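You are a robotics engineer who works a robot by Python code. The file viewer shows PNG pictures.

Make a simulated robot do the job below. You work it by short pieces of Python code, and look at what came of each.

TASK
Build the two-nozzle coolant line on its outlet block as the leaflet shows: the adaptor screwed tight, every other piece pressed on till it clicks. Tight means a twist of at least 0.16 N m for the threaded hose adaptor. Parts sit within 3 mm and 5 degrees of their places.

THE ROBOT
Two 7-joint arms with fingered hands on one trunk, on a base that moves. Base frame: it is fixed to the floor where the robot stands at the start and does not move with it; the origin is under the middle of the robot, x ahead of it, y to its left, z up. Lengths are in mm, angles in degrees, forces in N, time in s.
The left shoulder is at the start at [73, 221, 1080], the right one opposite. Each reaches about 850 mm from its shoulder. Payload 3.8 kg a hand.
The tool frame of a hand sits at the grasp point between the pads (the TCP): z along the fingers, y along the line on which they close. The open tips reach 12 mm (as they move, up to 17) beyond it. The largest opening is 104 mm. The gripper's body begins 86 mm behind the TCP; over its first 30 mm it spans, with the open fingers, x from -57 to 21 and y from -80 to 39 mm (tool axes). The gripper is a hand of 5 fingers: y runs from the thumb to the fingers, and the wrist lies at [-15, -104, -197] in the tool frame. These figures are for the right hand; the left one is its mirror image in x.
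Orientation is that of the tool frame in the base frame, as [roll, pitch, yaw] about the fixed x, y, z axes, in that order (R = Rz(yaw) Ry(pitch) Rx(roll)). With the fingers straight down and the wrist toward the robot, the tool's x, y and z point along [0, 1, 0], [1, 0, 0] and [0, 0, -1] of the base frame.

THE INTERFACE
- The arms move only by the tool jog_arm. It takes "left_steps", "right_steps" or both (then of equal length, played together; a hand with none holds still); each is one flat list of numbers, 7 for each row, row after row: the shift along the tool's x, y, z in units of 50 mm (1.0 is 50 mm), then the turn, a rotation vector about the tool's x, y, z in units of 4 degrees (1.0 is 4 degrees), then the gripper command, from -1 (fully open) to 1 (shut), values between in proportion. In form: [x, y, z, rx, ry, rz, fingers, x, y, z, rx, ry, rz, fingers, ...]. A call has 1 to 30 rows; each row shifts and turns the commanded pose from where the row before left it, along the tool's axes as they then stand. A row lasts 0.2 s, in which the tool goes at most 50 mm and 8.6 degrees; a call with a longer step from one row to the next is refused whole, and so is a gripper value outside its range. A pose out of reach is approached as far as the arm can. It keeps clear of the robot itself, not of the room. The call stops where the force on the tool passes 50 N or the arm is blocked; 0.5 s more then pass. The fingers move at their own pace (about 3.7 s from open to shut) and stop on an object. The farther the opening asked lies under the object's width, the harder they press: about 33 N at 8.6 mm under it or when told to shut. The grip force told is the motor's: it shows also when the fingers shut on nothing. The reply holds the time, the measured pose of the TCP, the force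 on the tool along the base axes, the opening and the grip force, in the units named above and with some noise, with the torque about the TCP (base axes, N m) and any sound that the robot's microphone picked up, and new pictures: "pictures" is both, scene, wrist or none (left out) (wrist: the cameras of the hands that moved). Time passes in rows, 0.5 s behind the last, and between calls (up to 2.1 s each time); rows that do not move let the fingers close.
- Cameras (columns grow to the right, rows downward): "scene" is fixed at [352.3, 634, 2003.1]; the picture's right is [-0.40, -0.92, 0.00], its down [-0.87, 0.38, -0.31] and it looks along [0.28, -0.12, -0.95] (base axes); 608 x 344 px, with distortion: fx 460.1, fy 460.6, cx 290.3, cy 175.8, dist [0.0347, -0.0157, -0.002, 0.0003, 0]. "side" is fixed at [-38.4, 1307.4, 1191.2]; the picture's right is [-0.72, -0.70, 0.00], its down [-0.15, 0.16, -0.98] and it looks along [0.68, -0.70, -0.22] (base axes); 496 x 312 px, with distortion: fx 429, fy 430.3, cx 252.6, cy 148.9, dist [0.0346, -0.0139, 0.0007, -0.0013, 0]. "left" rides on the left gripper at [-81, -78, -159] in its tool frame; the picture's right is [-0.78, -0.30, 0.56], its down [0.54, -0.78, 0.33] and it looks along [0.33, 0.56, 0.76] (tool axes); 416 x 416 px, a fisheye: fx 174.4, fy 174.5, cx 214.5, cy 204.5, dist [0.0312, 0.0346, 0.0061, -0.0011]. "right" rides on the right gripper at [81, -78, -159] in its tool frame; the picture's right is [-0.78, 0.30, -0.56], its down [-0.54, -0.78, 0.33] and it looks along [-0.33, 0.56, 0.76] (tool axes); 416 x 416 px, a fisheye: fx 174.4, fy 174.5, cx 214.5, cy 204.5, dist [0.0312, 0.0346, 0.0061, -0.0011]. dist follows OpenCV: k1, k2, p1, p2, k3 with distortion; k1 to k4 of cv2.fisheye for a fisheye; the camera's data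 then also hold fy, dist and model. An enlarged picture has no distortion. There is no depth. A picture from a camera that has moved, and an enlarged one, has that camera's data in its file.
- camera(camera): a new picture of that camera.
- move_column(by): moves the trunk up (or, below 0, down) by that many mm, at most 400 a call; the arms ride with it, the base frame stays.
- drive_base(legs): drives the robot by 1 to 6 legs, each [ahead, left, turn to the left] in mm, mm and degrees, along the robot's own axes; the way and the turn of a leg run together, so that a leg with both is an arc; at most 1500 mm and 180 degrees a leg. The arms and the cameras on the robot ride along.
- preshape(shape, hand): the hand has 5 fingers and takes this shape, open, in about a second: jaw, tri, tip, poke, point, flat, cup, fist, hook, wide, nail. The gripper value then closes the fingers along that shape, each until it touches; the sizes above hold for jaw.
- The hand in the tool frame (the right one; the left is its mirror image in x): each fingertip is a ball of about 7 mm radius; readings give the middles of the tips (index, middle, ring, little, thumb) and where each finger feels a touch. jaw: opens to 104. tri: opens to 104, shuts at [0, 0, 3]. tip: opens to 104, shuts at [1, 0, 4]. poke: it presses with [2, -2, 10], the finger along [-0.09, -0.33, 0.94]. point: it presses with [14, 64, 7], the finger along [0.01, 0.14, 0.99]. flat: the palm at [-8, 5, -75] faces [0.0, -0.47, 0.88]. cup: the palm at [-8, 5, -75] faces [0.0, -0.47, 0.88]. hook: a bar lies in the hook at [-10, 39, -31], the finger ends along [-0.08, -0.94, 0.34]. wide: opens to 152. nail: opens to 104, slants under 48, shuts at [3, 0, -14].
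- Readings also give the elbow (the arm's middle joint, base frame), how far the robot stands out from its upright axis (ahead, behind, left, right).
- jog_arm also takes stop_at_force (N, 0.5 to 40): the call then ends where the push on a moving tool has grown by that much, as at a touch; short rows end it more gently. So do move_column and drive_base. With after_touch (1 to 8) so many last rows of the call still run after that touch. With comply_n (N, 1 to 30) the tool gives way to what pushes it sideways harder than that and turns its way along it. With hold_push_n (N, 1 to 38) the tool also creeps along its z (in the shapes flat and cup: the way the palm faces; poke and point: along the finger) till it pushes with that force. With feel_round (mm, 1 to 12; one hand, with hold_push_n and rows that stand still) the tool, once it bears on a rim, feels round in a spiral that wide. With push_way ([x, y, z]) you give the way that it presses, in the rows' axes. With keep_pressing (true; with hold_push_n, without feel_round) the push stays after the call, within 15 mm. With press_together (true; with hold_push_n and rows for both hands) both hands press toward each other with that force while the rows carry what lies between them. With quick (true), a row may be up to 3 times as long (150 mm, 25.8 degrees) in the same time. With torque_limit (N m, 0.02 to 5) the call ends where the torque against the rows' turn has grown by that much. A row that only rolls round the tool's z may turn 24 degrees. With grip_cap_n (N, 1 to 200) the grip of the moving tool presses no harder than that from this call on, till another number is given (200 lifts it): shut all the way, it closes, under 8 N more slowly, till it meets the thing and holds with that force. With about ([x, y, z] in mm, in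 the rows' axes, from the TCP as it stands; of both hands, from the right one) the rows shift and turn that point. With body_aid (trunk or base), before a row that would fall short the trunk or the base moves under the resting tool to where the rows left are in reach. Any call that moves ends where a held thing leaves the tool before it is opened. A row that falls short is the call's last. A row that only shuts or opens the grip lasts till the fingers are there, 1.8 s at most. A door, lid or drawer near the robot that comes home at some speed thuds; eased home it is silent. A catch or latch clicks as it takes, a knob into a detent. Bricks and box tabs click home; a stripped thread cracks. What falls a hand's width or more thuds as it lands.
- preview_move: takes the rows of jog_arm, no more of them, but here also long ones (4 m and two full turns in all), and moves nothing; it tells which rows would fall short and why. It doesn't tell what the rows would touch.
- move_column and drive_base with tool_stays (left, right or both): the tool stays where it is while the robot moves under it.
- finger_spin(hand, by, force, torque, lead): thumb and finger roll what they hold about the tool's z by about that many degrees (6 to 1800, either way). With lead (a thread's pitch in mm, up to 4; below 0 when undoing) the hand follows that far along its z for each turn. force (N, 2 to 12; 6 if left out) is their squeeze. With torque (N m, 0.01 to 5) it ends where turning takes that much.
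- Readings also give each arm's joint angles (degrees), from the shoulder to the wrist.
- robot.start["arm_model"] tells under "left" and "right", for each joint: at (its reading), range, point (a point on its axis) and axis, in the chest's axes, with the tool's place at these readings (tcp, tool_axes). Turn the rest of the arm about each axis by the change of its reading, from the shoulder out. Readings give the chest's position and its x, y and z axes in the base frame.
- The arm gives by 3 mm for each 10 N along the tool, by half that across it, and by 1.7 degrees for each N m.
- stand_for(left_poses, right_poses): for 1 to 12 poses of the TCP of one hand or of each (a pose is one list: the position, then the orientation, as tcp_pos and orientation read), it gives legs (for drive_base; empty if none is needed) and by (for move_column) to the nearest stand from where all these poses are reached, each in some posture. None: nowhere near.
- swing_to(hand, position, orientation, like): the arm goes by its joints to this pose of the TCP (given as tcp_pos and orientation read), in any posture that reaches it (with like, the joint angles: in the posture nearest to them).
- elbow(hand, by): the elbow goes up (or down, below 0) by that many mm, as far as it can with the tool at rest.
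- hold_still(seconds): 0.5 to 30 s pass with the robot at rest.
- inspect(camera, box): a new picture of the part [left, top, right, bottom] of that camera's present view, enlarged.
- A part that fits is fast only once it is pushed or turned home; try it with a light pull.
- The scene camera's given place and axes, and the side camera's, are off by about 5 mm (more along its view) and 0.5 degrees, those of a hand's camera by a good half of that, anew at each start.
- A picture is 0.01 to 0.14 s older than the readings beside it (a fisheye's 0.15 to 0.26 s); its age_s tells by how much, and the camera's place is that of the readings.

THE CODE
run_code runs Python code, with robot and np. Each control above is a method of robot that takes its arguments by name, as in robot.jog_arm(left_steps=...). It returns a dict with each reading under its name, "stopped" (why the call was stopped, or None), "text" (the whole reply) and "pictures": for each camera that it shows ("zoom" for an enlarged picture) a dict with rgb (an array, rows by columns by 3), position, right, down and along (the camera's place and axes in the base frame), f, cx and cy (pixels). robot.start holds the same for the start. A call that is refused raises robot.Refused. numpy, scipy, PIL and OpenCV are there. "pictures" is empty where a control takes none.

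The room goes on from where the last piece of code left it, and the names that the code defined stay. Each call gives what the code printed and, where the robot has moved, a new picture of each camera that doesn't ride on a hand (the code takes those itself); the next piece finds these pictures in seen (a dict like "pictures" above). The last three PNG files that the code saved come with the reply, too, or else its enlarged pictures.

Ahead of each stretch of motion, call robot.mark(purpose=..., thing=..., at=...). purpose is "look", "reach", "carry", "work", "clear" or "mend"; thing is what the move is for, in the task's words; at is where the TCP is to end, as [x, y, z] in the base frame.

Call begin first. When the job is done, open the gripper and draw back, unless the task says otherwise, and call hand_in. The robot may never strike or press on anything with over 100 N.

Request:
begin()

```text
The code runs in /workdir/runs/start0.
t: 0.0
left_tcp_pos: [395.3, 427.9, 1145.1]
left_orientation: [-179.9, 0.0, 90.0]
left_ft_force: [-0.9, -0.7, 0.7]
left_wrist_torque: [0.03, 0.05, 0.02]
left_finger_gap: 103.8
left_gripper_force: 0.0
left_shape: jaw
left_fingertips: [[-6.0, 58.2, 3.6], [11.8, 58.9, 4.5], [27.9, 60.2, 0.6], [42.1, 56.8, -18.1], [-0.1, -59.4, 2.3]]
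left_joint angles: [25.8, 86.9, 39.1, 109.5, 92.4, -105.2, 18.1]
left_elbow: [94.4, 516.1, 1087.7]
right_tcp_pos: [463.9, 53.7, 1113.9]
right_orientation: [180.0, 0.1, 89.9]
right_ft_force: [0.2, -0.5, 0.1]
right_wrist_torque: [0.03, -0.01, 0.0]
right_finger_gap: 103.8
right_gripper_force: 0.1
right_shape: jaw
right_fingertips: [[6.3, 57.5, 3.6], [-11.3, 58.6, 4.4], [-29.0, 59.7, 0.2], [-42.9, 56.6, -19.3], [0.0, -58.3, 1.6]]
right_joint angles: [116.1, 11.7, -63.5, 98.6, -111.5, 113.0, -103.0]
right_elbow: [354.6, -254.1, 1158.0]
trunk travel left (down, up): [-165.0, 292.0]
robot x, y, heading: [-1.7, 0.9, 0.2]
stands out: [539.0, 316.0, 575.0, 319.0]
chest position: [35.2, -0.5, 1088.4]
chest axes: [[0.9753, 0.0, -0.2208], [0.0, 1.0, -0.0001], [0.2208, 0.0001, 0.9753]]
at 0 s; pictures: scene, side
```

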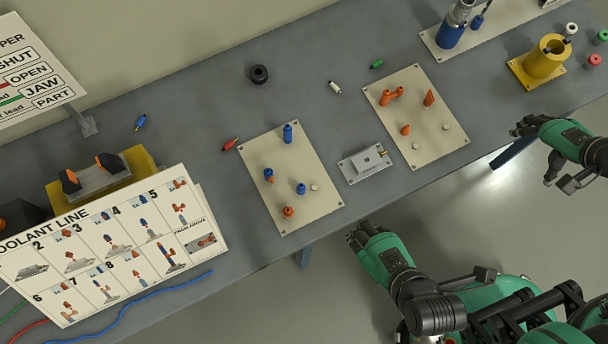

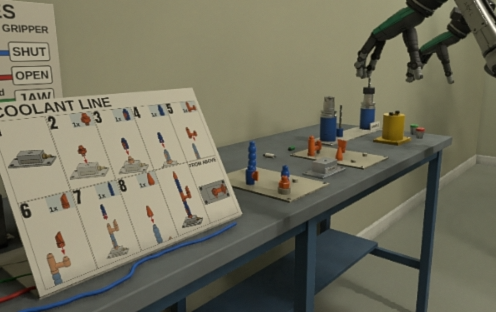

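```python
from PIL import Image
import cv2, json
def save(p,name,scale=1):
    im=Image.fromarray(p['rgb'])
    if scale!=1: im=im.resize((int(im.width*scale),int(im.height*scale)),Image.LANCZOS)
    im.save(name)
def zoom(cam,box,name=None,scale=1):
    r=robot.inspect(camera=cam,box=box)
    p=r['pictures']['zoom']
    if name: save(p,name,scale)
    return p
p=zoom('side',[0,80,250,305],'a.png'); print(p['rgb'].shape,{k:v for k,v in p.items() if k!='rgb'})
p=zoom('scene',[0,155,240,335],'b.png'); print(p['rgb'].shape)
p=zoom('scene',[225,50,485,245],'c.png')
print(robot.start.keys()); print(robot.start['arm_model'])
```

```text
(312, 496, 3) {'position': array([ -38.4, 1307.4, 1191.2]), 'right': array([-0.718, -0.696,  0.   ]), 'down': array([-0.1545,  0.1594, -0.9751]), 'along': array([ 0.6787, -0.7001, -0.2219]), 'f': 598.0, 'cx': 360.2, 'cy': 95.6, 'age_s': 0.118}
(346, 608, 3)
dict_keys(['stopped', 'text', 't', 'left_tcp_pos', 'left_orientation', 'left_ft_force', 'left_wrist_torque', 'left_finger_gap', 'left_gripper_force', 'left_shape', 'left_fingertips', 'left_joint angles', 'left_elbow', 'right_tcp_pos', 'right_orientation', 'right_ft_force', 'right_wrist_torque', 'right_finger_gap', 'right_gripper_force', 'right_shape', 'right_fingertips', 'right_joint angles', 'right_elbow', 'trunk travel left (down, up)', 'robot x, y, heading', 'stands out', 'chest position', 'chest axes', 'pictures', 'arm_model'])
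{'left': {'at': [25.78, 86.85, 39.08, 109.48, 92.37, -105.16, 18.11], 'range': [[-66.0, 170.0], [-23.0, 147.0], [-147.0, 147.0], [2.0, 144.0], [-164.0, 164.0], [-115.0, 115.0], [-172.0, 172.0]], 'point': [[39.7, 151.9, 0.2], [39.7, 221.0, 0.2], [41.8, 308.4, -4.1], [59.2, 513.6, 12.6], [105.3, 510.2, 111.4], [192.9, 443.2, 305.2], [234.8, 443.2, 269.7]], 'axis': [[0.0, -1.0, -0.0001], [0.9004, 0.0, 0.4351], [-0.0239, -0.9985, 0.0493], [0.9049, -0.0426, -0.4235], [-0.3927, 0.3005, -0.8692], [-0.2015, -0.9503, -0.2374], [-0.7634, 0.0005, 0.646]], 'slides': [False, False, False, False, False, False, False], 'tcp': [338.3, 428.1, 135.9], 'tool_axes': [[0.0008, 1.0, 0.0002], [0.9753, -0.0008, 0.2209], [0.2209, 0.0, -0.9753]]}, 'right': {'at': [116.08, 11.72, -63.55, 98.63, -111.53, 112.96, -102.98], 'range': [[-66.0, 170.0], [-23.0, 147.0], [-147.0, 147.0], [2.0, 144.0], [-164.0, 164.0], [-115.0, 115.0], [-172.0, 172.0]], 'point': [[39.7, -152.2, 0.2], [39.7, -221.2, 0.2], [116.7, -239.0, 37.9], [295.5, -254.7, 140.1], [303.8, -162.6, 197.9], [267.2, 37.5, 289.4], [309.2, 37.6, 253.8]], 'axis': [[0.0, -1.0, -0.0001], [0.4399, 0.0001, -0.8981], [0.8793, -0.2032, 0.4307], [-0.4751, -0.4363, 0.7642], [-0.1642, 0.8971, 0.4101], [-0.6298, 0.2246, -0.7436], [0.7631, 0.0003, -0.6463]], 'slides': [False, False, False, False, False, False, False], 'tcp': [412.6, 52.6, 120.0], 'tool_axes': [[-0.0002, 1.0, 0.0002], [0.9754, 0.0002, 0.2205], [0.2205, 0.0003, -0.9754]]}}
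at 0 s; pictures: a.png, b.png, c.png
```

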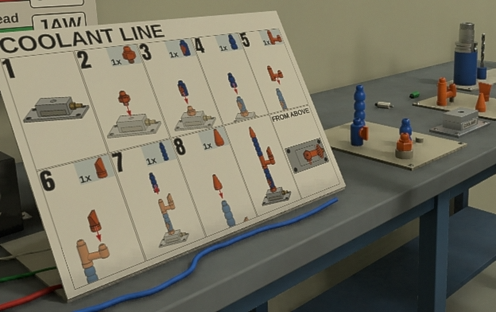

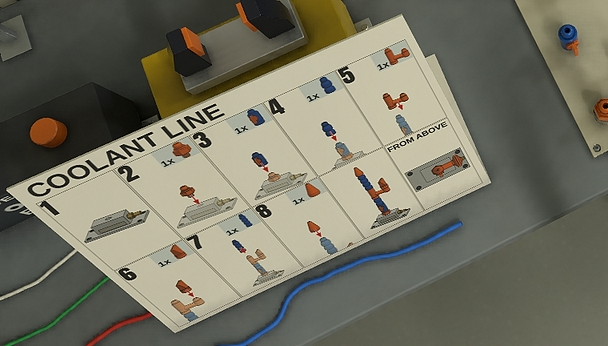

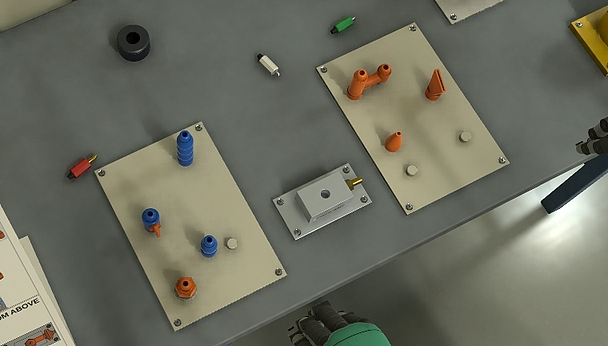

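```python
def mosaic(ps,name,cols=2):
    h=max(p['rgb'].shape[0] for p in ps); w=max(p['rgb'].shape[1] for p in ps)
    rows=(len(ps)+cols-1)//cols
    M=np.zeros((rows*h,cols*w,3),np.uint8)
    for i,p in enumerate(ps):
        a=p['rgb']; M[(i//cols)*h:(i//cols)*h+a.shape[0],(i%cols)*w:(i%cols)*w+a.shape[1]]=a
    Image.fromarray(M).save(name)
ps=[zoom('side',b) for b in ([0,105,110,190],[80,95,180,180],[130,90,230,170],[10,185,130,290],[100,170,200,250],[160,155,250,230])]
mosaic(ps,'a.png')
ps=[zoom('scene',b) for b in ([10,225,110,285],[80,200,160,260],[130,170,210,235],[140,220,225,280],[40,270,125,325],[85,245,165,305])]
mosaic(ps,'b.png')
```

```text
at 0 s; pictures: a.png, b.png
```

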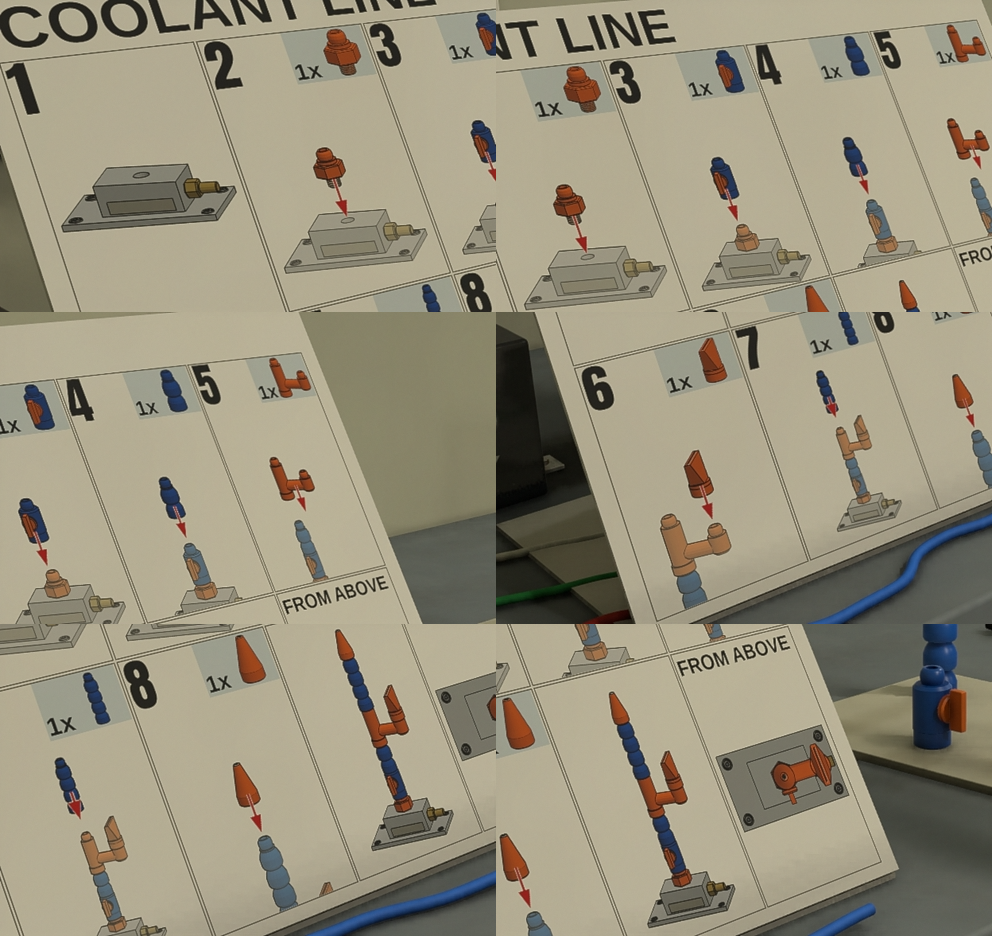

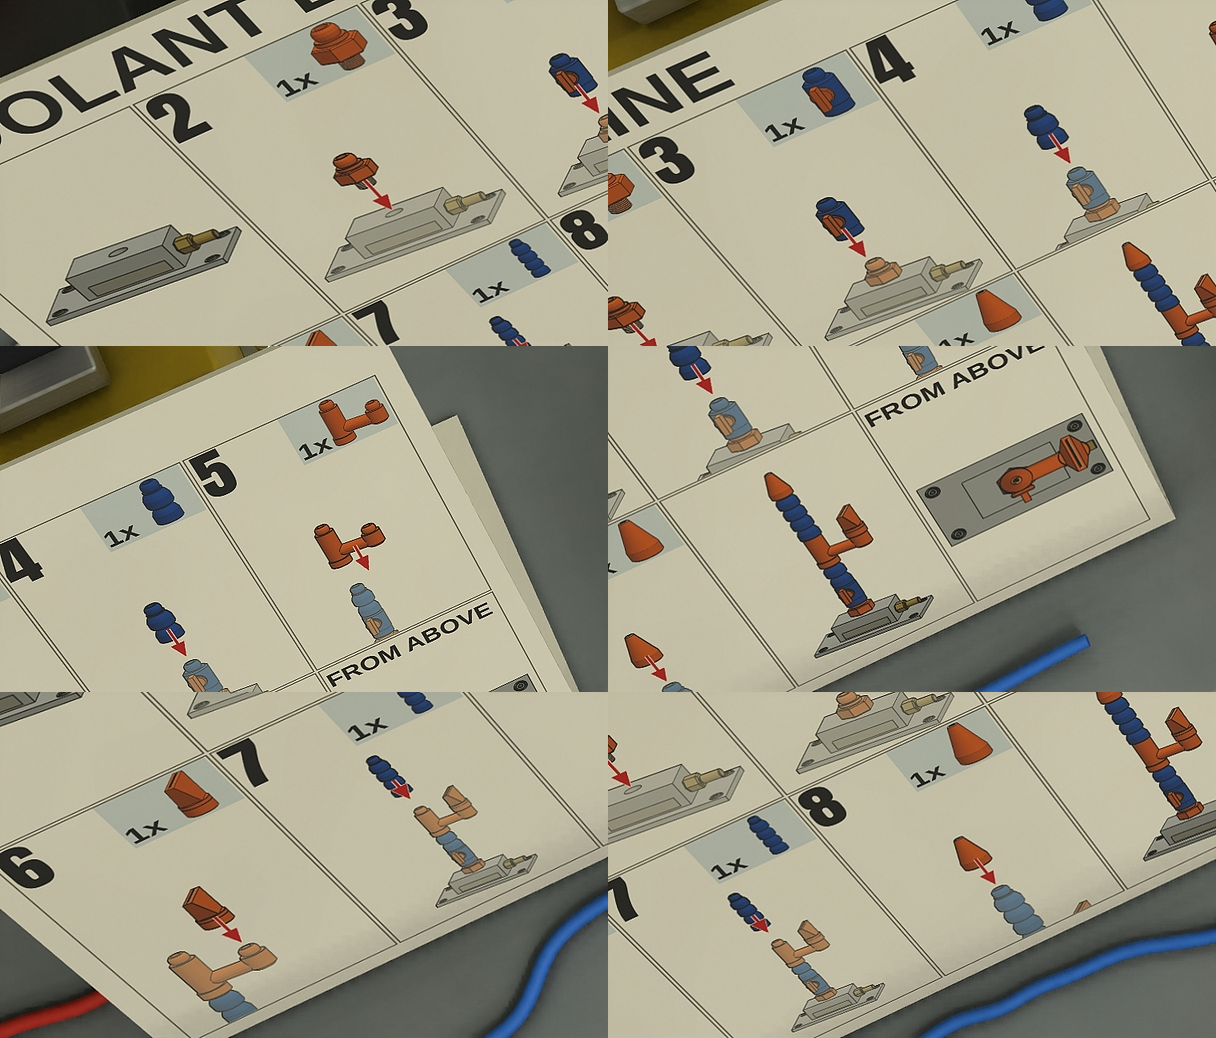

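```python
ps=[zoom('scene',b) for b in ([180,228,222,258],[150,235,195,282])]+[zoom('side',b) for b in ([195,175,235,210],[165,168,210,230])]
mosaic(ps,'a.png')
ps=[zoom('scene',b) for b in ([325,135,405,190],[240,160,330,225],[370,80,450,145],[260,110,320,155])]
mosaic(ps,'b.png')
for p in ps: print({k:v for k,v in p.items() if k!='rgb'})
ps=[zoom('side',b) for b in ([225,135,305,205],[295,130,375,185],[260,155,340,205],[225,120,395,205])]
mosaic(ps,'c.png')
for p in ps: print({k:v for k,v in p.items() if k!='rgb'})
```

```text
{'position': array([ 352.3,  634. , 2003.1]), 'right': array([-0.3971, -0.9178,  0.    ]), 'down': array([-0.8737,  0.378 , -0.3062]), 'along': array([ 0.281 , -0.1216, -0.952 ]), 'f': 2898.2, 'cx': -165.9, 'cy': 256.2, 'age_s': 0.109}
{'position': array([ 352.3,  634. , 2003.1]), 'right': array([-0.3971, -0.9178,  0.    ]), 'down': array([-0.8737,  0.378 , -0.3062]), 'along': array([ 0.281 , -0.1216, -0.952 ]), 'f': 2448.0, 'cx': 332.1, 'cy': 83.7, 'age_s': 0.109}
{'position': array([ 352.3,  634. , 2003.1]), 'right': array([-0.3971, -0.9178,  0.    ]), 'down': array([-0.8737,  0.378 , -0.3062]), 'along': array([ 0.281 , -0.1216, -0.952 ]), 'f': 2454.3, 'cx': -331.9, 'cy': 508.3, 'age_s': 0.109}
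{'position': array([ 352.3,  634. , 2003.1]), 'right': array([-0.3971, -0.9178,  0.    ]), 'down': array([-0.8737,  0.378 , -0.3062]), 'along': array([ 0.281 , -0.1216, -0.952 ]), 'f': 3544.6, 'cx': 306.1, 'cy': 505.4, 'age_s': 0.109}
{'position': array([ -38.4, 1307.4, 1191.2]), 'right': array([-0.718, -0.696,  0.   ]), 'down': array([-0.1545,  0.1594, -0.9751]), 'along': array([ 0.6787, -0.7001, -0.2219]), 'f': 1916.1, 'cx': 192.6, 'cy': 61.7, 'age_s': 0.118}
{'position': array([ -38.4, 1307.4, 1191.2]), 'right': array([-0.718, -0.696,  0.   ]), 'down': array([-0.1545,  0.1594, -0.9751]), 'along': array([ 0.6787, -0.7001, -0.2219]), 'f': 2440.8, 'cx': -220.4, 'cy': 106.9, 'age_s': 0.118}
{'position': array([ -38.4, 1307.4, 1191.2]), 'right': array([-0.718, -0.696,  0.   ]), 'down': array([-0.1545,  0.1594, -0.9751]), 'along': array([ 0.6787, -0.7001, -0.2219]), 'f': 2661.4, 'cx': -45.9, 'cy': -36.5, 'age_s': 0.118}
{'position': array([ -38.4, 1307.4, 1191.2]), 'right': array([-0.718, -0.696,  0.   ]), 'down': array([-0.1545,  0.1594, -0.9751]), 'along': array([ 0.6787, -0.7001, -0.2219]), 'f': 1254.1, 'cx': 80.6, 'cy': 116.2, 'age_s': 0.118}
at 0 s; pictures: a.png, b.png, c.png
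```

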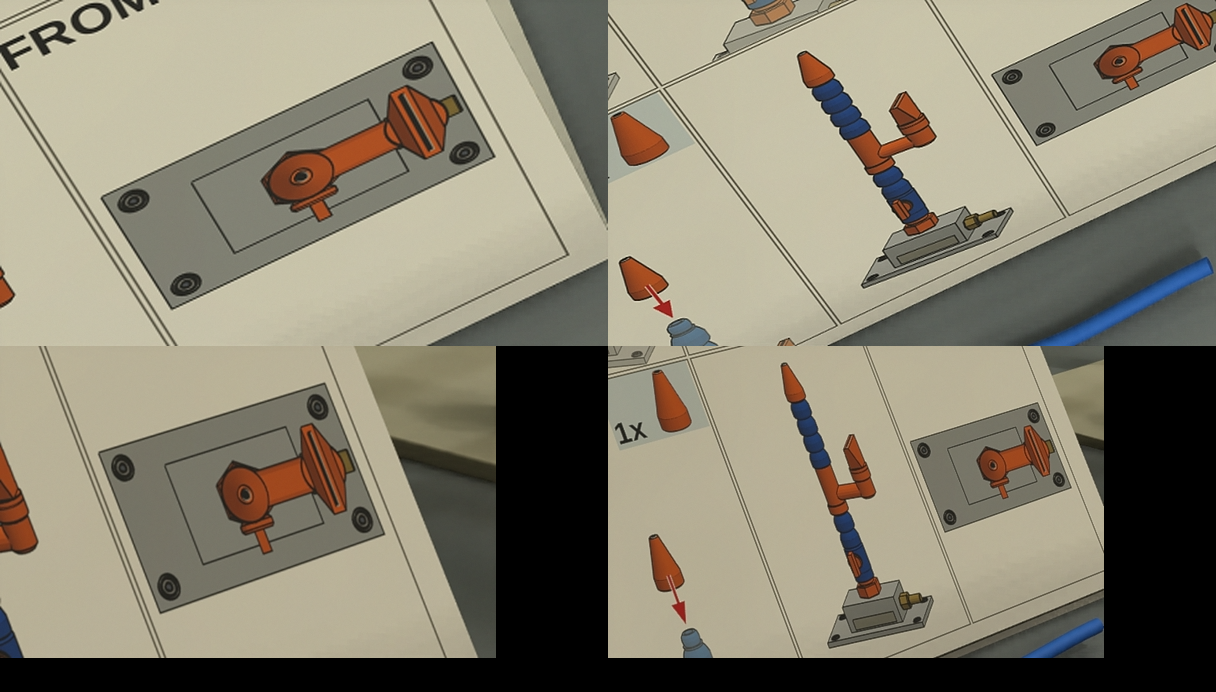

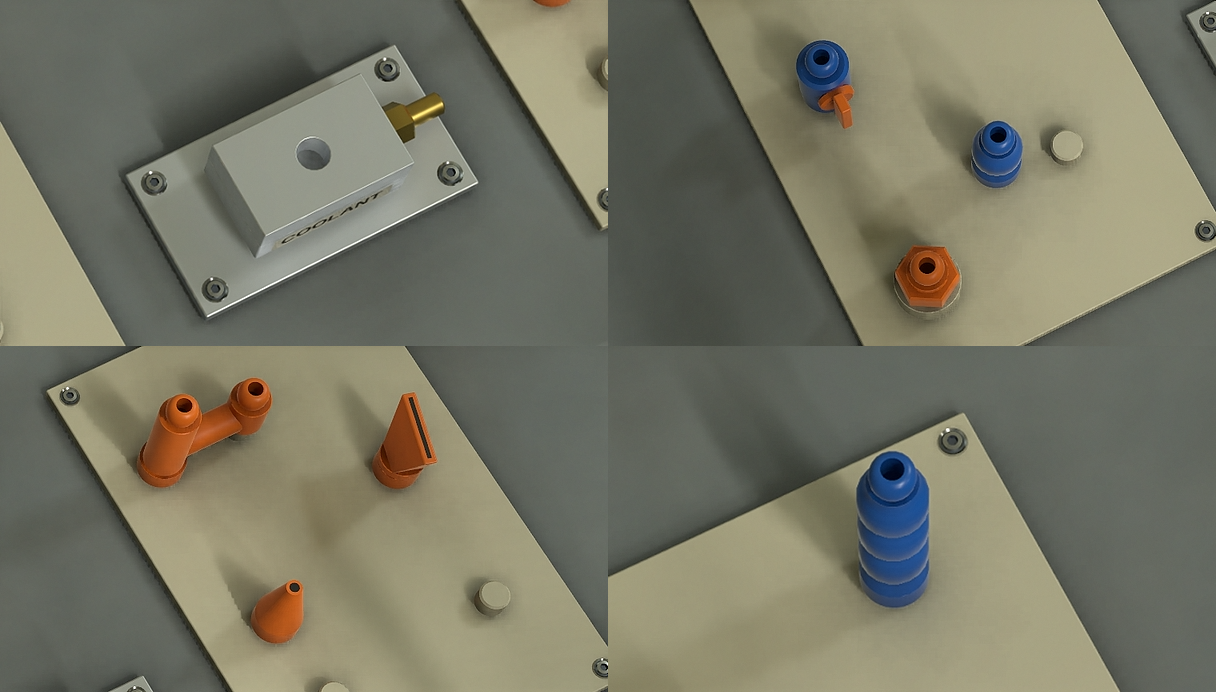

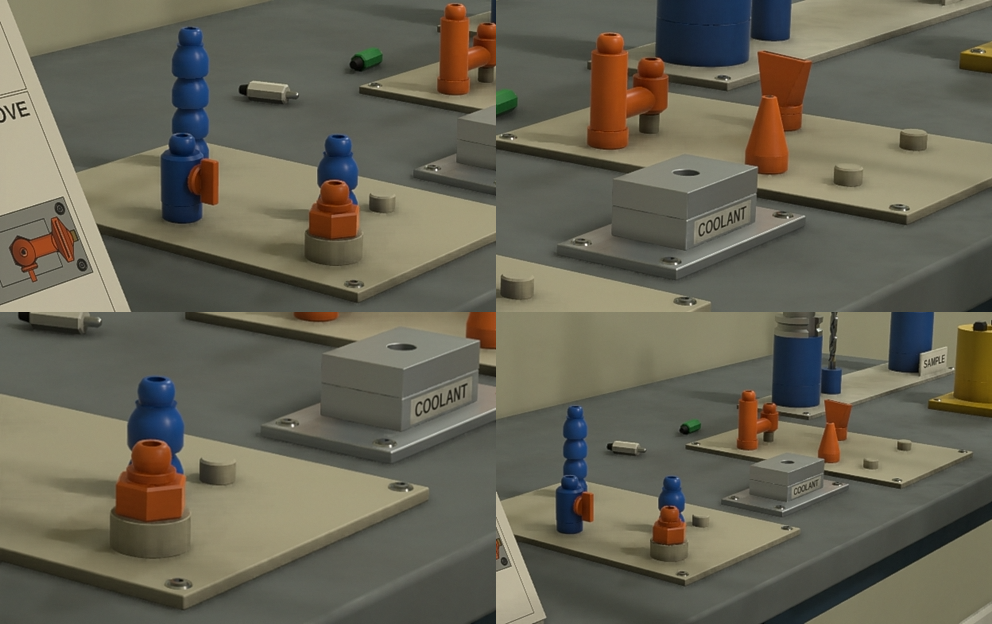

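```python
def ray(p,u,v):
    d=np.array(p['along'])+np.array(p['right'])*(u-p['cx'])/p['f']+np.array(p['down'])*(v-p['cy'])/p.get('fy',p['f'])
    return np.array(p['position'],float),d/np.linalg.norm(d)
def proj(p,X):
    d=np.array(X,float)-np.array(p['position'])
    z=d@np.array(p['along'])
    return np.array([p['cx']+p['f']*(d@np.array(p['right']))/z,p['cy']+p['f']*(d@np.array(p['down']))/z])
def tri(rays):
    A=np.zeros((3,3));b=np.zeros(3)
    for o,d in rays:
        M=np.eye(3)-np.outer(d,d);A+=M;b+=M@o
    X=np.linalg.solve(A,b)
    return X,[float(np.linalg.norm(np.cross(X-o,d))) for o,d in rays]
def atz(p,u,v,z):
    o,d=ray(p,u,v);return o+d*(z-o[2])/d[2]
Z={}
Z['sc_blk']=zoom('scene',[325,135,405,190]);Z['sc_L']=zoom('scene',[240,160,330,225]);Z['sc_R']=zoom('scene',[370,80,450,145]);Z['sc_long']=zoom('scene',[260,110,320,155])
Z['si_L']=zoom('side',[225,135,305,205]);Z['si_R']=zoom('side',[295,130,375,185]);Z['si_A']=zoom('side',[260,155,340,205])
def T(a,pa,b,pb):
    X,e=tri([ray(Z[a],*pa),ray(Z[b],*pb)]);return np.round(X,1),np.round(e,1)
print('hole',T('sc_blk',(313.5,153),'si_R',(686-496,172.5)))
print('adapt top',T('sc_L',(927-608,265),'si_A',(151,442-312)))
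print('short top',T('sc_L',(998-608,135),'si_A',(156,379-312)))
print('valve top',T('sc_L',(821-608,57),'si_L',(182,135)))
print('long top',T('sc_long',(891-608,469-346),'si_L',(190,29)))
print('Y top',T('sc_R',(184,405-346),'si_R',(610-496,35)))
print('Y br top',T('sc_R',(256,389-346),'si_R',(652-496,60)))
print('round top',T('sc_R',(294,587-346),'si_R',(769-496,97)))
print('flat a',T('sc_R',(409,394-346),'si_R',(759-496,52)))
print('flat b',T('sc_R',(432,463-346),'si_R',(810-496,61)))
print('blk screw',T('sc_blk',(215,289),'si_R',(675-496,262)),T('sc_blk',(153,182),'si_R',(583-496,242)),T('sc_blk',(450,173),'si_R',(779-496,215)))
print('stub',T('sc_L',(1067-608,145),'si_A',(217,463-312)), T('sc_R',(494,595-346),'si_R',(913-496,133)))
```

```text
hole (array([648.4, 294. , 882.2]), array([3.1, 3.1]))
adapt top (array([601.6, 534.3, 896.5]), array([1.6, 1.6]))
short top (array([644.5, 479.7, 903.4]), array([1.9, 1.9]))
valve top (array([712.3, 540.6, 903.3]), array([0.9, 0.9]))
long top (array([789.6, 454. , 941.6]), array([1.1, 1.1]))
Y top (array([788.5, 170.6, 917. ]), array([3.3, 3.3]))
Y br top (array([791.1, 123.7, 894.8]), array([3.5, 3.5]))
round top (array([687.6, 156.7, 893.6]), array([3.8, 3.8]))
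flat a (array([759.5,  54.5, 894. ]), array([5.1, 5.1]))
flat b (array([719.7,  62.8, 895.5]), array([4.1, 4.1]))
blk screw (array([617.3, 348.5, 852.8]), array([1.7, 1.7])) (array([670.2, 352.2, 853.1]), array([1.9, 1.9])) (array([626.5, 236.9, 852.7]), array([4.5, 4.5]))
stub (array([638.1, 445.2, 860.8]), array([2.2, 2.2])) (array([654.3,  52.1, 860.6]), array([4.9, 4.9]))
at 0 s; pictures: 033_zoom.png, 034_zoom.png, 035_zoom.png
```

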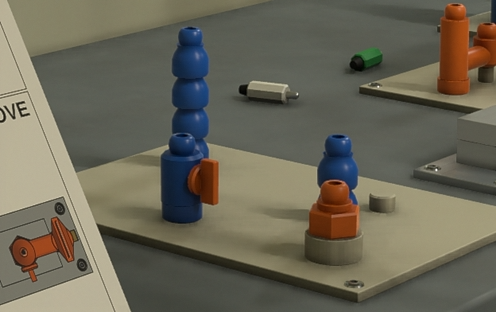

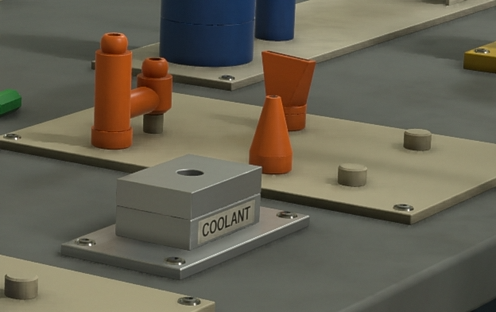

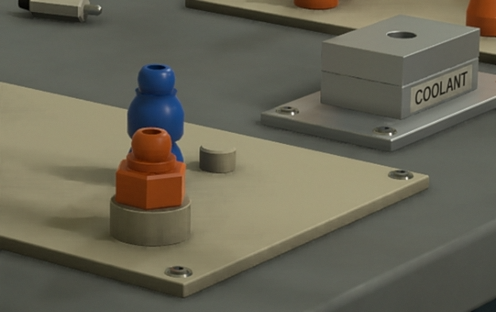

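```python
pl=robot.camera(camera='left')['pictures']['left'];pr=robot.camera(camera='right')['pictures']['right']
print({k:v for k,v in pl.items() if k!='rgb'});print({k:v for k,v in pr.items() if k!='rgb'})
save(pl,'a.png',2);save(pr,'b.png',2)
```

```text
{'position': array([ 316.7,  349. , 1305.3]), 'right': array([-0.2956, -0.7754, -0.5579]), 'down': array([-0.7766,  0.5352, -0.3324]), 'along': array([ 0.5563,  0.335 , -0.7604]), 'f': 174.4, 'cx': 214.5, 'cy': 204.5, 'fy': 174.5, 'dist': array([ 0.0312,  0.0346,  0.0061, -0.0011]), 'model': 'fisheye', 'age_s': 0.173}
{'position': array([ 384.6,  134.8, 1273.1]), 'right': array([ 0.2953, -0.7767,  0.5563]), 'down': array([-0.7765, -0.5344, -0.3338]), 'along': array([ 0.5566, -0.3334, -0.7609]), 'f': 174.4, 'cx': 214.5, 'cy': 204.5, 'fy': 174.5, 'dist': array([ 0.0312,  0.0346,  0.0061, -0.0011]), 'model': 'fisheye', 'age_s': 0.229}
at 0 s; pictures: a.png, b.png
```

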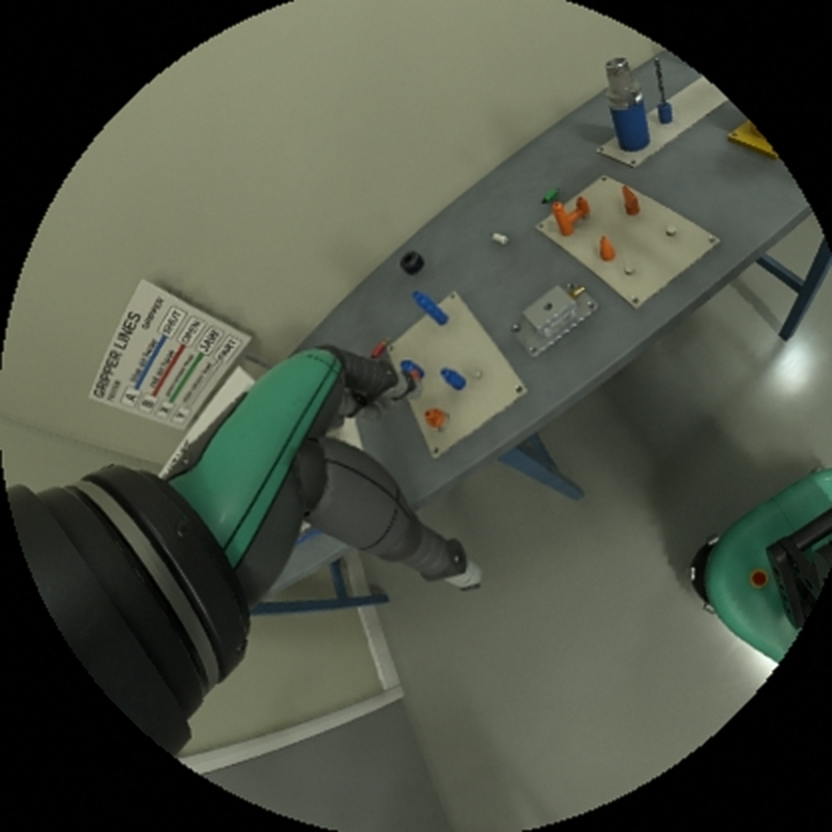

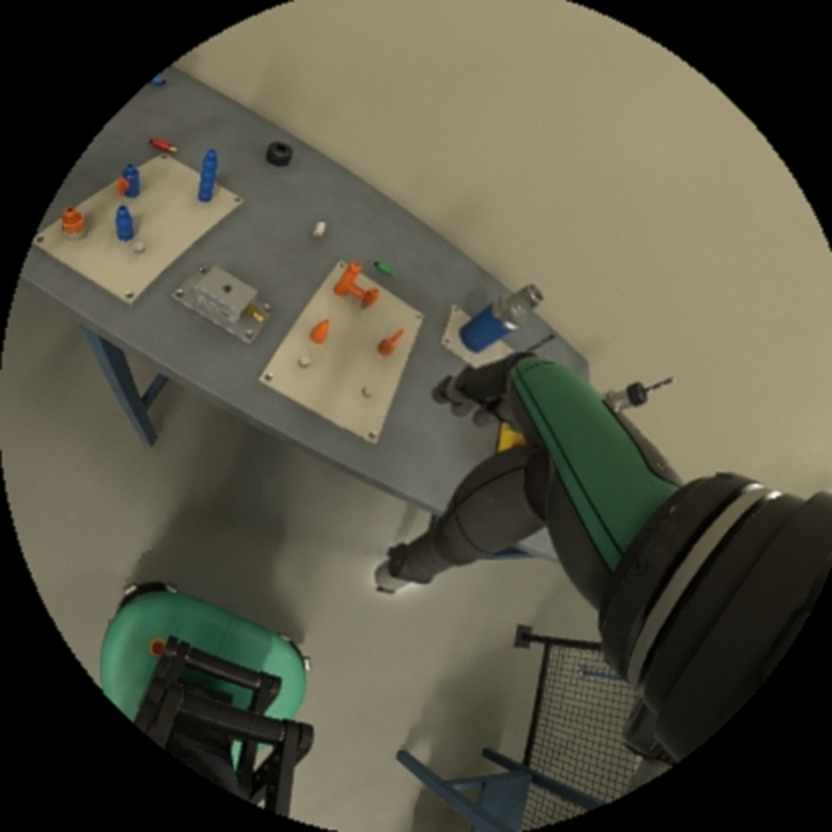

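```python
CAM={'scene':dict(fx=460.1,fy=460.6,cx=290.3,cy=175.8,dist=np.array([0.0347,-0.0157,-0.002,0.0003,0]),W=608,H=344),
'side':dict(fx=429,fy=430.3,cx=252.6,cy=148.9,dist=np.array([0.0346,-0.0139,0.0007,-0.0013,0]),W=496,H=312)}
FD=np.array([0.0312,0.0346,0.0061,-0.0011])
def rawproj(cam,p,X):
    d=np.array(X,float)-np.array(p['position']);c=np.array([d@p['right'],d@p['down'],d@p['along']])
    if cam in CAM:
        C=CAM[cam];K=np.array([[C['fx'],0,C['cx']],[0,C['fy'],C['cy']],[0,0,1.]])
        uv,_=cv2.projectPoints(c.reshape(1,1,3),np.zeros(3),np.zeros(3),K,C['dist']);return uv.ravel(),np.linalg.norm(c),C['fx']
    r=np.hypot(c[0],c[1]);th=np.arctan2(r,c[2]);td=th*(1+FD[0]*th**2+FD[1]*th**4+FD[2]*th**6+FD[3]*th**8)
    return np.array([214.5+174.4*td*c[0]/r,204.5+174.5*td*c[1]/r]),np.linalg.norm(c),174.4
def look(cam,X,size=70,p=None):
    if p is None:
        p=robot.start['pictures'][cam] if cam in CAM else robot.camera(camera=cam)['pictures'][cam]
    uv,dist,f=rawproj(cam,p,X)
    h=size/dist*f/2
    W,H=(CAM[cam]['W'],CAM[cam]['H']) if cam in CAM else (416,416)
    w=h*W/H
    box=[max(0,uv[0]-w),max(0,uv[1]-h),min(W,uv[0]+w),min(H,uv[1]+h)]
    q=zoom(cam,[int(round(b)) for b in box]);q['cam']=cam
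    return q
P0=dict(adaptor=(601.6,534.3,878),valve=(712.3,540.6,877),short=(644.5,479.7,877),long=(789.6,454,897),Y=(789,150,885),round=(687.6,156.7,872),flat=(739.6,58.6,872),hole=(648.4,294,882))
S={k:look('side',v,110 if k=='long' else 80) for k,v in P0.items()}
mosaic(list(S.values()),'a.png',cols=2)
for k,p in S.items(): print(k,p['f'],p['cx'],p['cy'],'mm/px',round(((np.array(P0[k])-p['position'])@p['along'])/p['f'],4))
L={k:look('left',v,110,pl) for k,v in P0.items()}
mosaic(list(L.values()),'b.png',cols=3)
R_={k:look('right',v,110,pr) for k,v in P0.items()}
mosaic(list(R_.values()),'c.png',cols=3)
print({k:v for k,v in L['hole'].items() if k!='rgb'})
```

```text
adaptor 4074.2 -59.8 -171.6 mm/px 0.2565
valve 4337.1 269.3 -112.3 mm/px 0.2573
short 4325.5 -83.7 -111.2 mm/px 0.2572
long 3489.5 248.5 90.0 mm/px 0.351
Y 5602.0 -573.3 206.6 mm/px 0.257
round 5464.3 -870.7 90.8 mm/px 0.2506
flat 5845.6 -983.2 188.4 mm/px 0.252
hole 4948.5 -592.6 22.4 mm/px 0.2514
{'position': array([ 316.7,  349. , 1305.3]), 'right': array([-0.2956, -0.7754, -0.5579]), 'down': array([-0.7766,  0.5352, -0.3324]), 'along': array([ 0.5563,  0.335 , -0.7604]), 'f': 1551.9, 'cx': -375.6, 'cy': 681.0, 'age_s': 0.173, 'cam': 'left'}
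at 0 s; pictures: a.png, b.png, c.png
```

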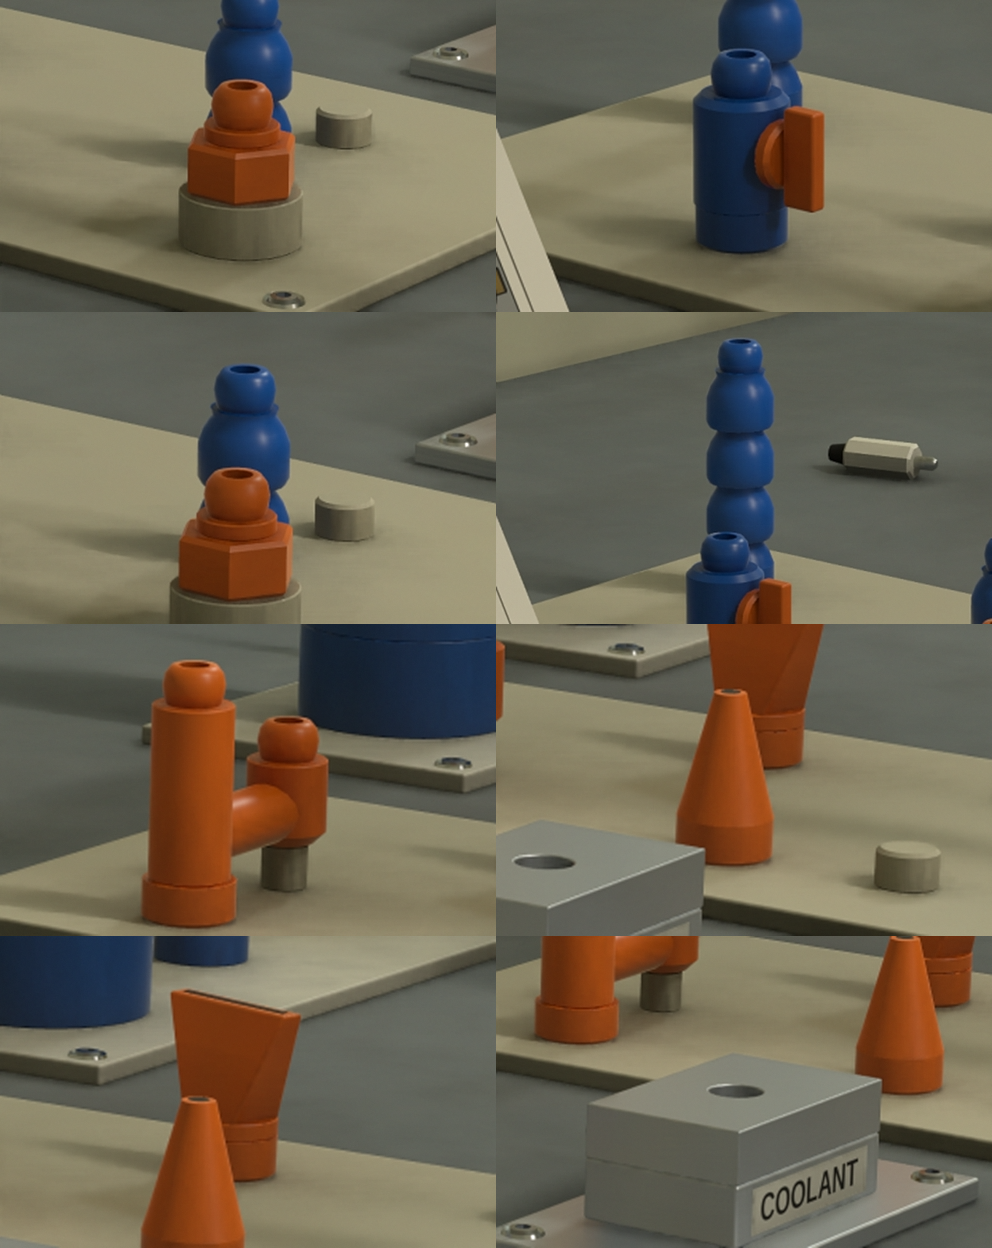

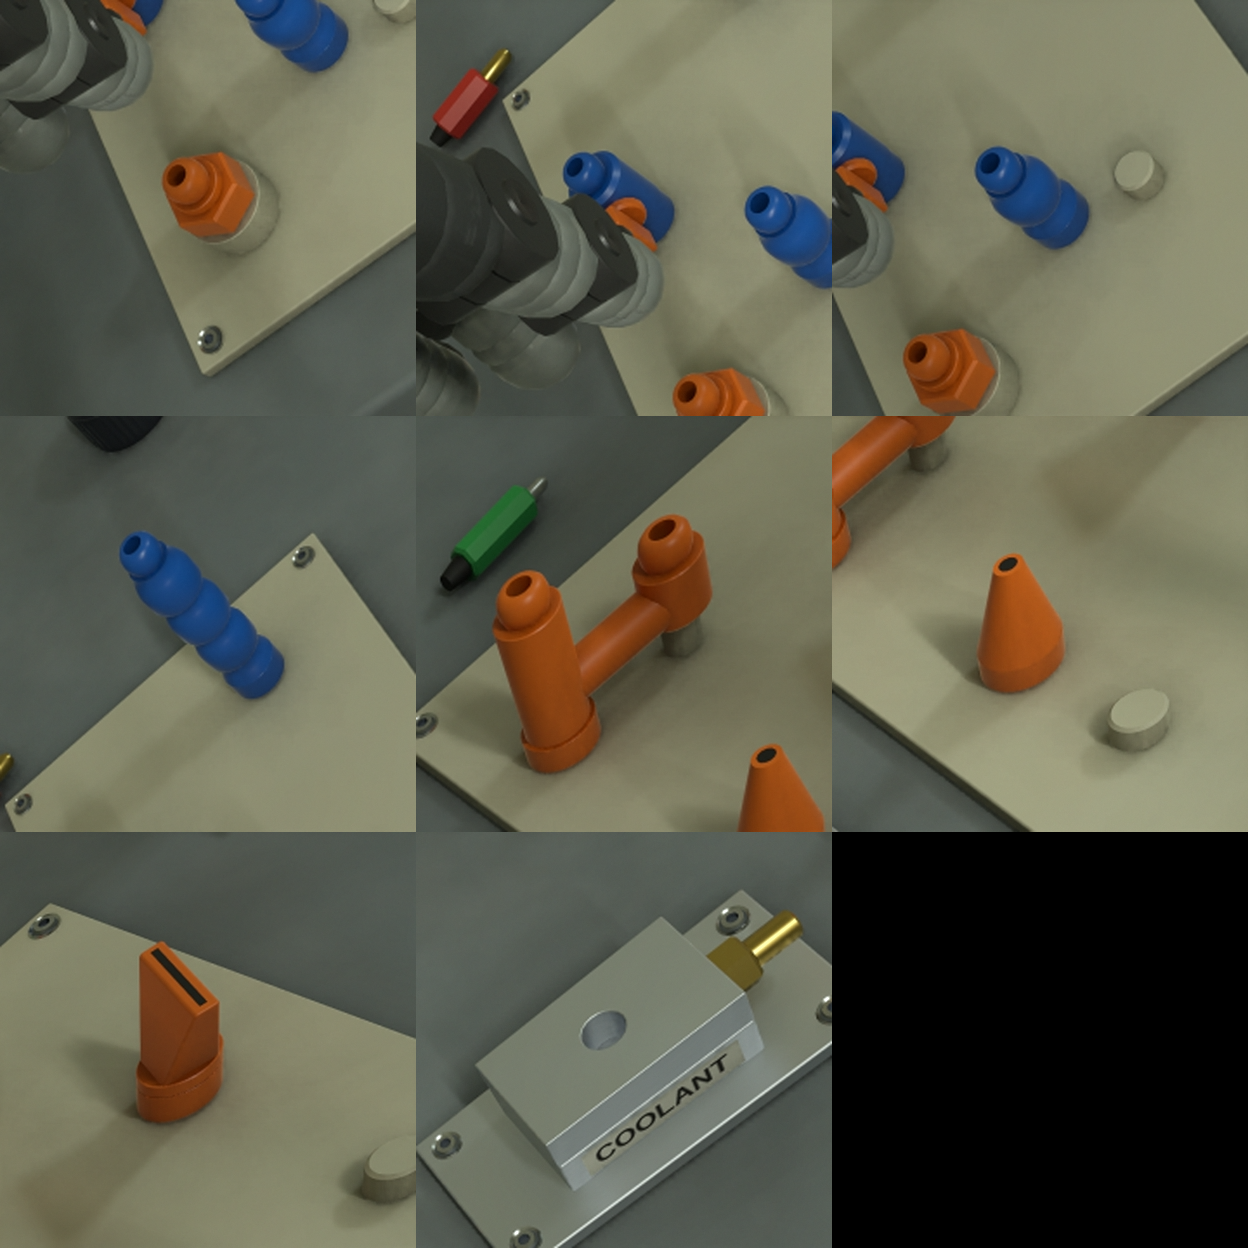

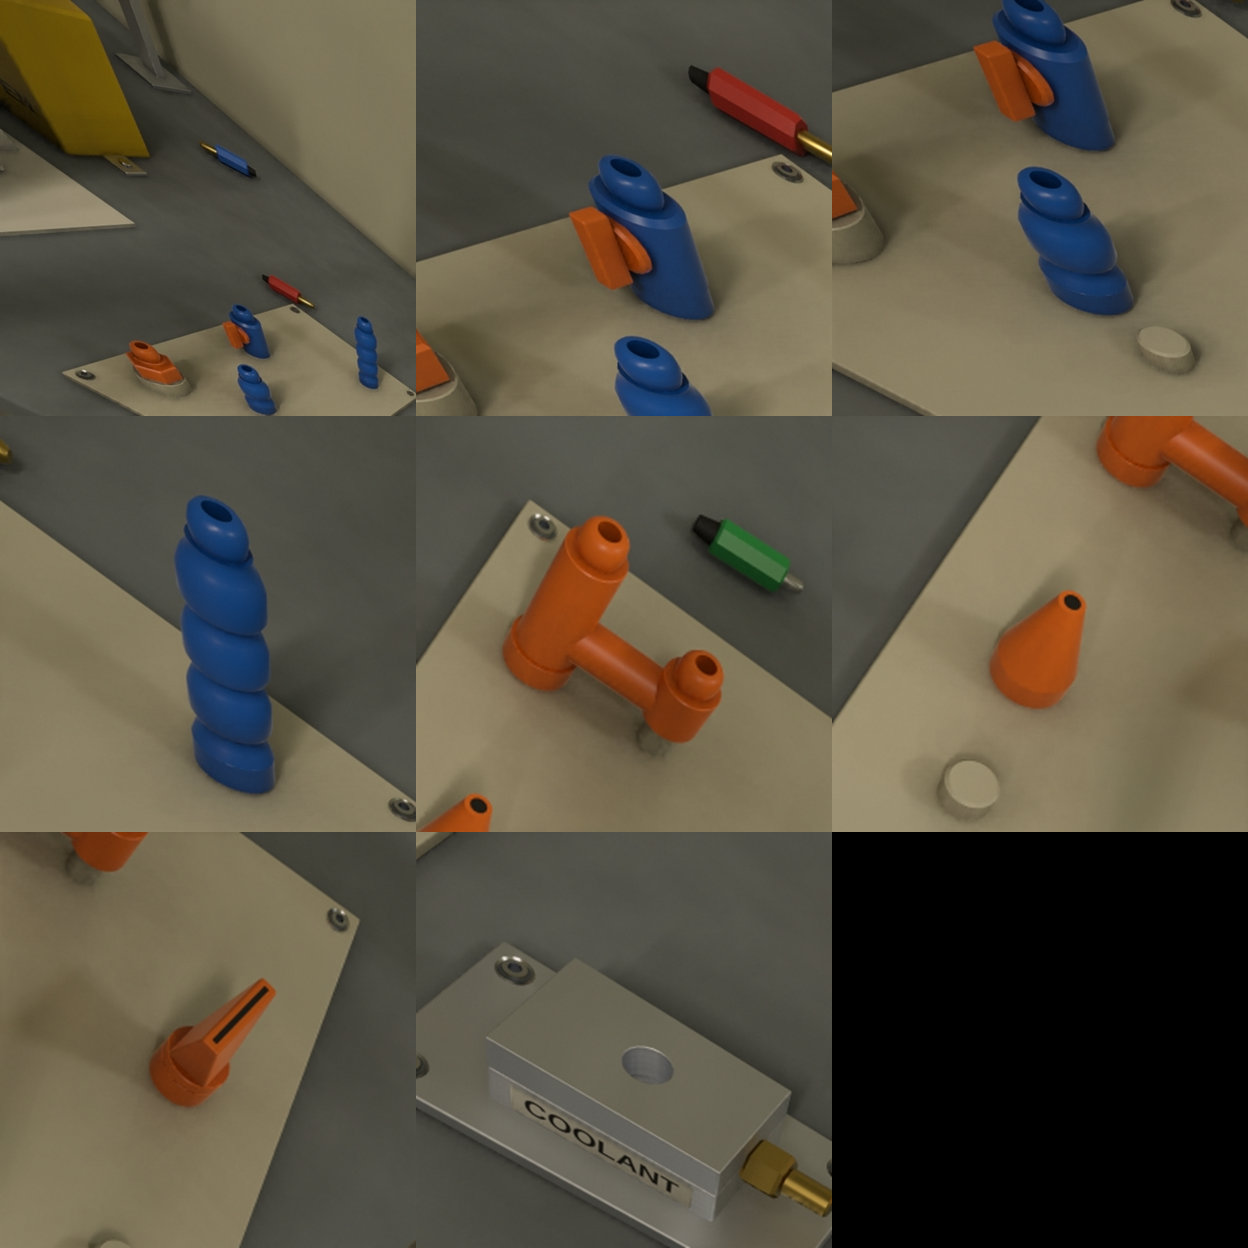

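```python
from scipy.spatial.transform import Rotation as Rot
from scipy.optimize import least_squares
from scipy.ndimage import map_coordinates, gaussian_filter
np.set_printoptions(precision=2,suppress=True,linewidth=160)
for k in Z: Z[k]['cam']='scene' if k.startswith('sc') else 'side'
OBS=[]
def meta(p): return {k:v for k,v in p.items() if k!='rgb'}
def add(p,name,uv,grp=0,sig=0.4): OBS.append(dict(p=meta(p),name=name,uv=np.array(uv,float),grp=grp,sig=sig))
for p,l in [(S['adaptor'],[('adaptor',(243,85.5)),('stubL',(344,113))]),(S['valve'],[('valve',(246,53))]),(S['short'],[('short',(246,57.5))]),(S['long'],[('long',(244,30))]),
 (S['Y'],[('Y',(195,40)),('Ybr',(289,96))]),(S['round'],[('round',(234.5,67.5)),('stubR1',(412,225))]),(S['flat'],[('flat',(236,66.5))]),(S['hole'],[('hole',(239.5,155))]),
 (L['adaptor'],[('adaptor',(177,176))]),(L['valve'],[('valve',(161,165))]),(L['short'],[('short',(159,160)),('stubL',(303,171))]),(L['long'],[('long',(133,130))]),(L['Y'],[('Y',(103,170)),('Ybr',(248,114))]),
 (L['round'],[('round',(176,148)),('stubR1',(307,295))]),(L['flat'],[('flat',(179,145.5))]),(L['hole'],[('hole',(187.5,198))]),
 (R_['valve'],[('valve',(210,167))]),(R_['short'],[('short',(213,179)),('stubL',(332,343))]),(R_['long'],[('long',(216,95))]),(R_['Y'],[('Y',(193,115)),('Ybr',(290,249))]),(R_['round'],[('round',(241,186)),('stubR1',(139,369))]),(R_['flat'],[('flat',(241,183.5))]),(R_['hole'],[('hole',(231.5,233))]),
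 (Z['sc_blk'],[('hole',(313.5,153))]),(Z['sc_L'],[('adaptor',(319,265)),('short',(390,135)),('valve',(213,57)),('stubL',(459,145))]),(Z['sc_long'],[('long',(283,123))]),(Z['sc_R'],[('Y',(184,59)),('Ybr',(256,43)),('round',(294,241)),('flat',(420.5,82.5))])]:
    for n,uv in l: add(p,n,uv)
CORR={c:np.zeros(6) for c in ('scene','side','left','right')}
GC={}
def fix(p,c=None,g=None):
    c=CORR[p['cam']] if c is None else c
    if g is not None: c=c+g
    Rm=np.array([p['right'],p['down'],p['along']]).T
    U,_,Vt=np.linalg.svd(Rm);Rm=U@Vt
    R2=Rm@Rot.from_rotvec(np.radians(c[3:])).as_matrix()
    q=dict(p);q['position']=np.array(p['position'])+Rm@c[:3];q['right'],q['down'],q['along']=R2.T
    return q
PT={}
PRI=[]
def bundle(verbose=True):
    names=sorted({o['name'] for o in OBS});cams=list(CORR)
    names=[n for n in names if len({(o['p']['cam'],o['grp'] if o['p']['cam'] not in CAM else 0) for o in OBS if o['name']==n})>1]
    obs=[o for o in OBS if o['name'] in names]
    grps=sorted({(o['p']['cam'],o['grp']) for o in obs if o['p']['cam'] not in CAM})
    for n in names:
        if n not in PT: PT[n]=tri([ray(fix(o['p']),*o['uv']) for o in obs if o['name']==n])[0]
    x0=np.concatenate([CORR[c] for c in cams]+[PT[n] for n in names]+[np.zeros(6*len(grps))])
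    Rm=np.array([np.array([o['p']['right'],o['p']['down'],o['p']['along']]).T for o in obs]);U,_,Vt=np.linalg.svd(Rm);Rm=U@Vt
    pos=np.array([o['p']['position'] for o in obs])
    dc=np.array([[(o['uv'][0]-o['p']['cx'])/o['p']['f'],(o['uv'][1]-o['p']['cy'])/o['p']['f'],1] for o in obs]);dc/=np.linalg.norm(dc,axis=1)[:,None]
    ci=np.array([cams.index(o['p']['cam']) for o in obs]);ni=np.array([names.index(o['name']) for o in obs])
    gi=np.array([grps.index((o['p']['cam'],o['grp'])) if o['p']['cam'] not in CAM else len(grps) for o in obs]);sg=np.array([o['sig'] for o in obs])
    sp=np.array([[4,4,7,.4,.4,.4]]*2+[[2.2,2.2,3,.25,.25,.25]]*2)
    def parts(x):
        C=x[:24].reshape(4,6);X=x[24:24+3*len(names)].reshape(-1,3);G=np.vstack([x[24+3*len(names):].reshape(-1,6),np.zeros(6)])
        c=C[ci]+G[gi]
        o=pos+np.einsum('nij,nj->ni',Rm,c[:,:3]);d=np.einsum('nij,nj->ni',Rm,Rot.from_rotvec(np.radians(c[:,3:])).apply(dc))
        return C,X,G,np.cross(X[ni]-o,d)
    def res(x):
        C,X,G,e=parts(x)
        pr_=[(X[names.index(n)][ax]-v)/s for n,ax,v,s in PRI if n in names]
        return np.concatenate([(e/sg[:,None]).ravel(),(C/sp).ravel(),(G[:-1]/np.array([.3,.3,.3,.06,.06,.06])).ravel(),pr_])
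    s=least_squares(res,x0,loss='soft_l1',f_scale=2)
    C,X,G,e=parts(s.x)
    cov=np.linalg.inv(s.jac.T@s.jac);sd=np.sqrt(np.diag(cov))
    for i,c in enumerate(cams): CORR[c]=C[i]
    for i,n in enumerate(names): PT[n]=X[i]
    for i,g in enumerate(grps): GC[g]=G[i]
    en=np.linalg.norm(e,axis=1)
    print('rms',np.sqrt((en**2).mean()).round(2),'n',len(en),'big',[(o['p']['cam'],o['grp'],o['name'],round(v,1)) for o,v in zip(obs,en) if v>0.9])
    if verbose:
        for i,c in enumerate(cams): print(c,CORR[c],sd[6*i:6*i+6])
        for i,n in enumerate(names): print(n,PT[n],sd[24+3*i:27+3*i])
bundle()
print(robot.stand_for(left_poses=[[601,534,875,180,0,60],[648,294,890,180,0,60],[712,540,880,180,0,10],[648,294,935,180,0,10],[790,454,920,180,0,60],[648,294,1110,180,0,60]],
  right_poses=[[789,170,900,180,0,100],[648,294,1030,180,0,100],[740,58,880,180,0,170],[650,247,1045,180,0,184],[648,294,1140,180,0,120]]))
```

```text
rms 0.22 n 42 big []
scene [ 1.6  -1.69  9.35  0.1  -0.05 -0.25] [3.36 3.46 4.6  0.19 0.19 0.15]
side [-1.65  0.09 -7.39  0.14  0.16 -0.01] [3.18 3.15 6.01 0.17 0.16 0.22]
left [ 2.54  0.73 -1.64 -0.23  0.06 -0.02] [2.02 1.78 2.12 0.2  0.18 0.15]
right [-0.09 -2.64 -1.44  0.07  0.16  0.19] [1.89 2.12 2.19 0.2  0.19 0.15]
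Y [787.83 171.37 921.55] [3.49 2.46 3.57]
Ybr [790.58 125.01 899.78] [3.61 2.61 3.76]
adaptor [603.61 530.92 896.98] [2.49 2.46 3.09]
flat [739.27  59.75 899.27] [3.48 2.78 3.82]
hole [649.64 292.35 884.86] [2.75 2.19 3.38]
long [790.03 452.71 944.75] [3.18 2.44 3.22]
round [688.18 156.3  897.36] [3.06 2.39 3.59]
short [646.52 476.49 905.  ] [2.62 2.37 3.14]
stubL [639.62 442.51 862.99] [2.66 2.35 3.33]
stubR1 [638.22 150.98 864.15] [2.88 2.38 3.7 ]
valve [713.95 537.78 905.13] [2.87 2.58 3.23]
{'stopped': None, 'text': 'legs: [[225.0, 150.0, 0.0]]\nby: 0.0', 'legs': [[225.0, 150.0, 0.0]], 'by': 0.0, 'pictures': {}}
at 0 s; pictures: scene, side
```

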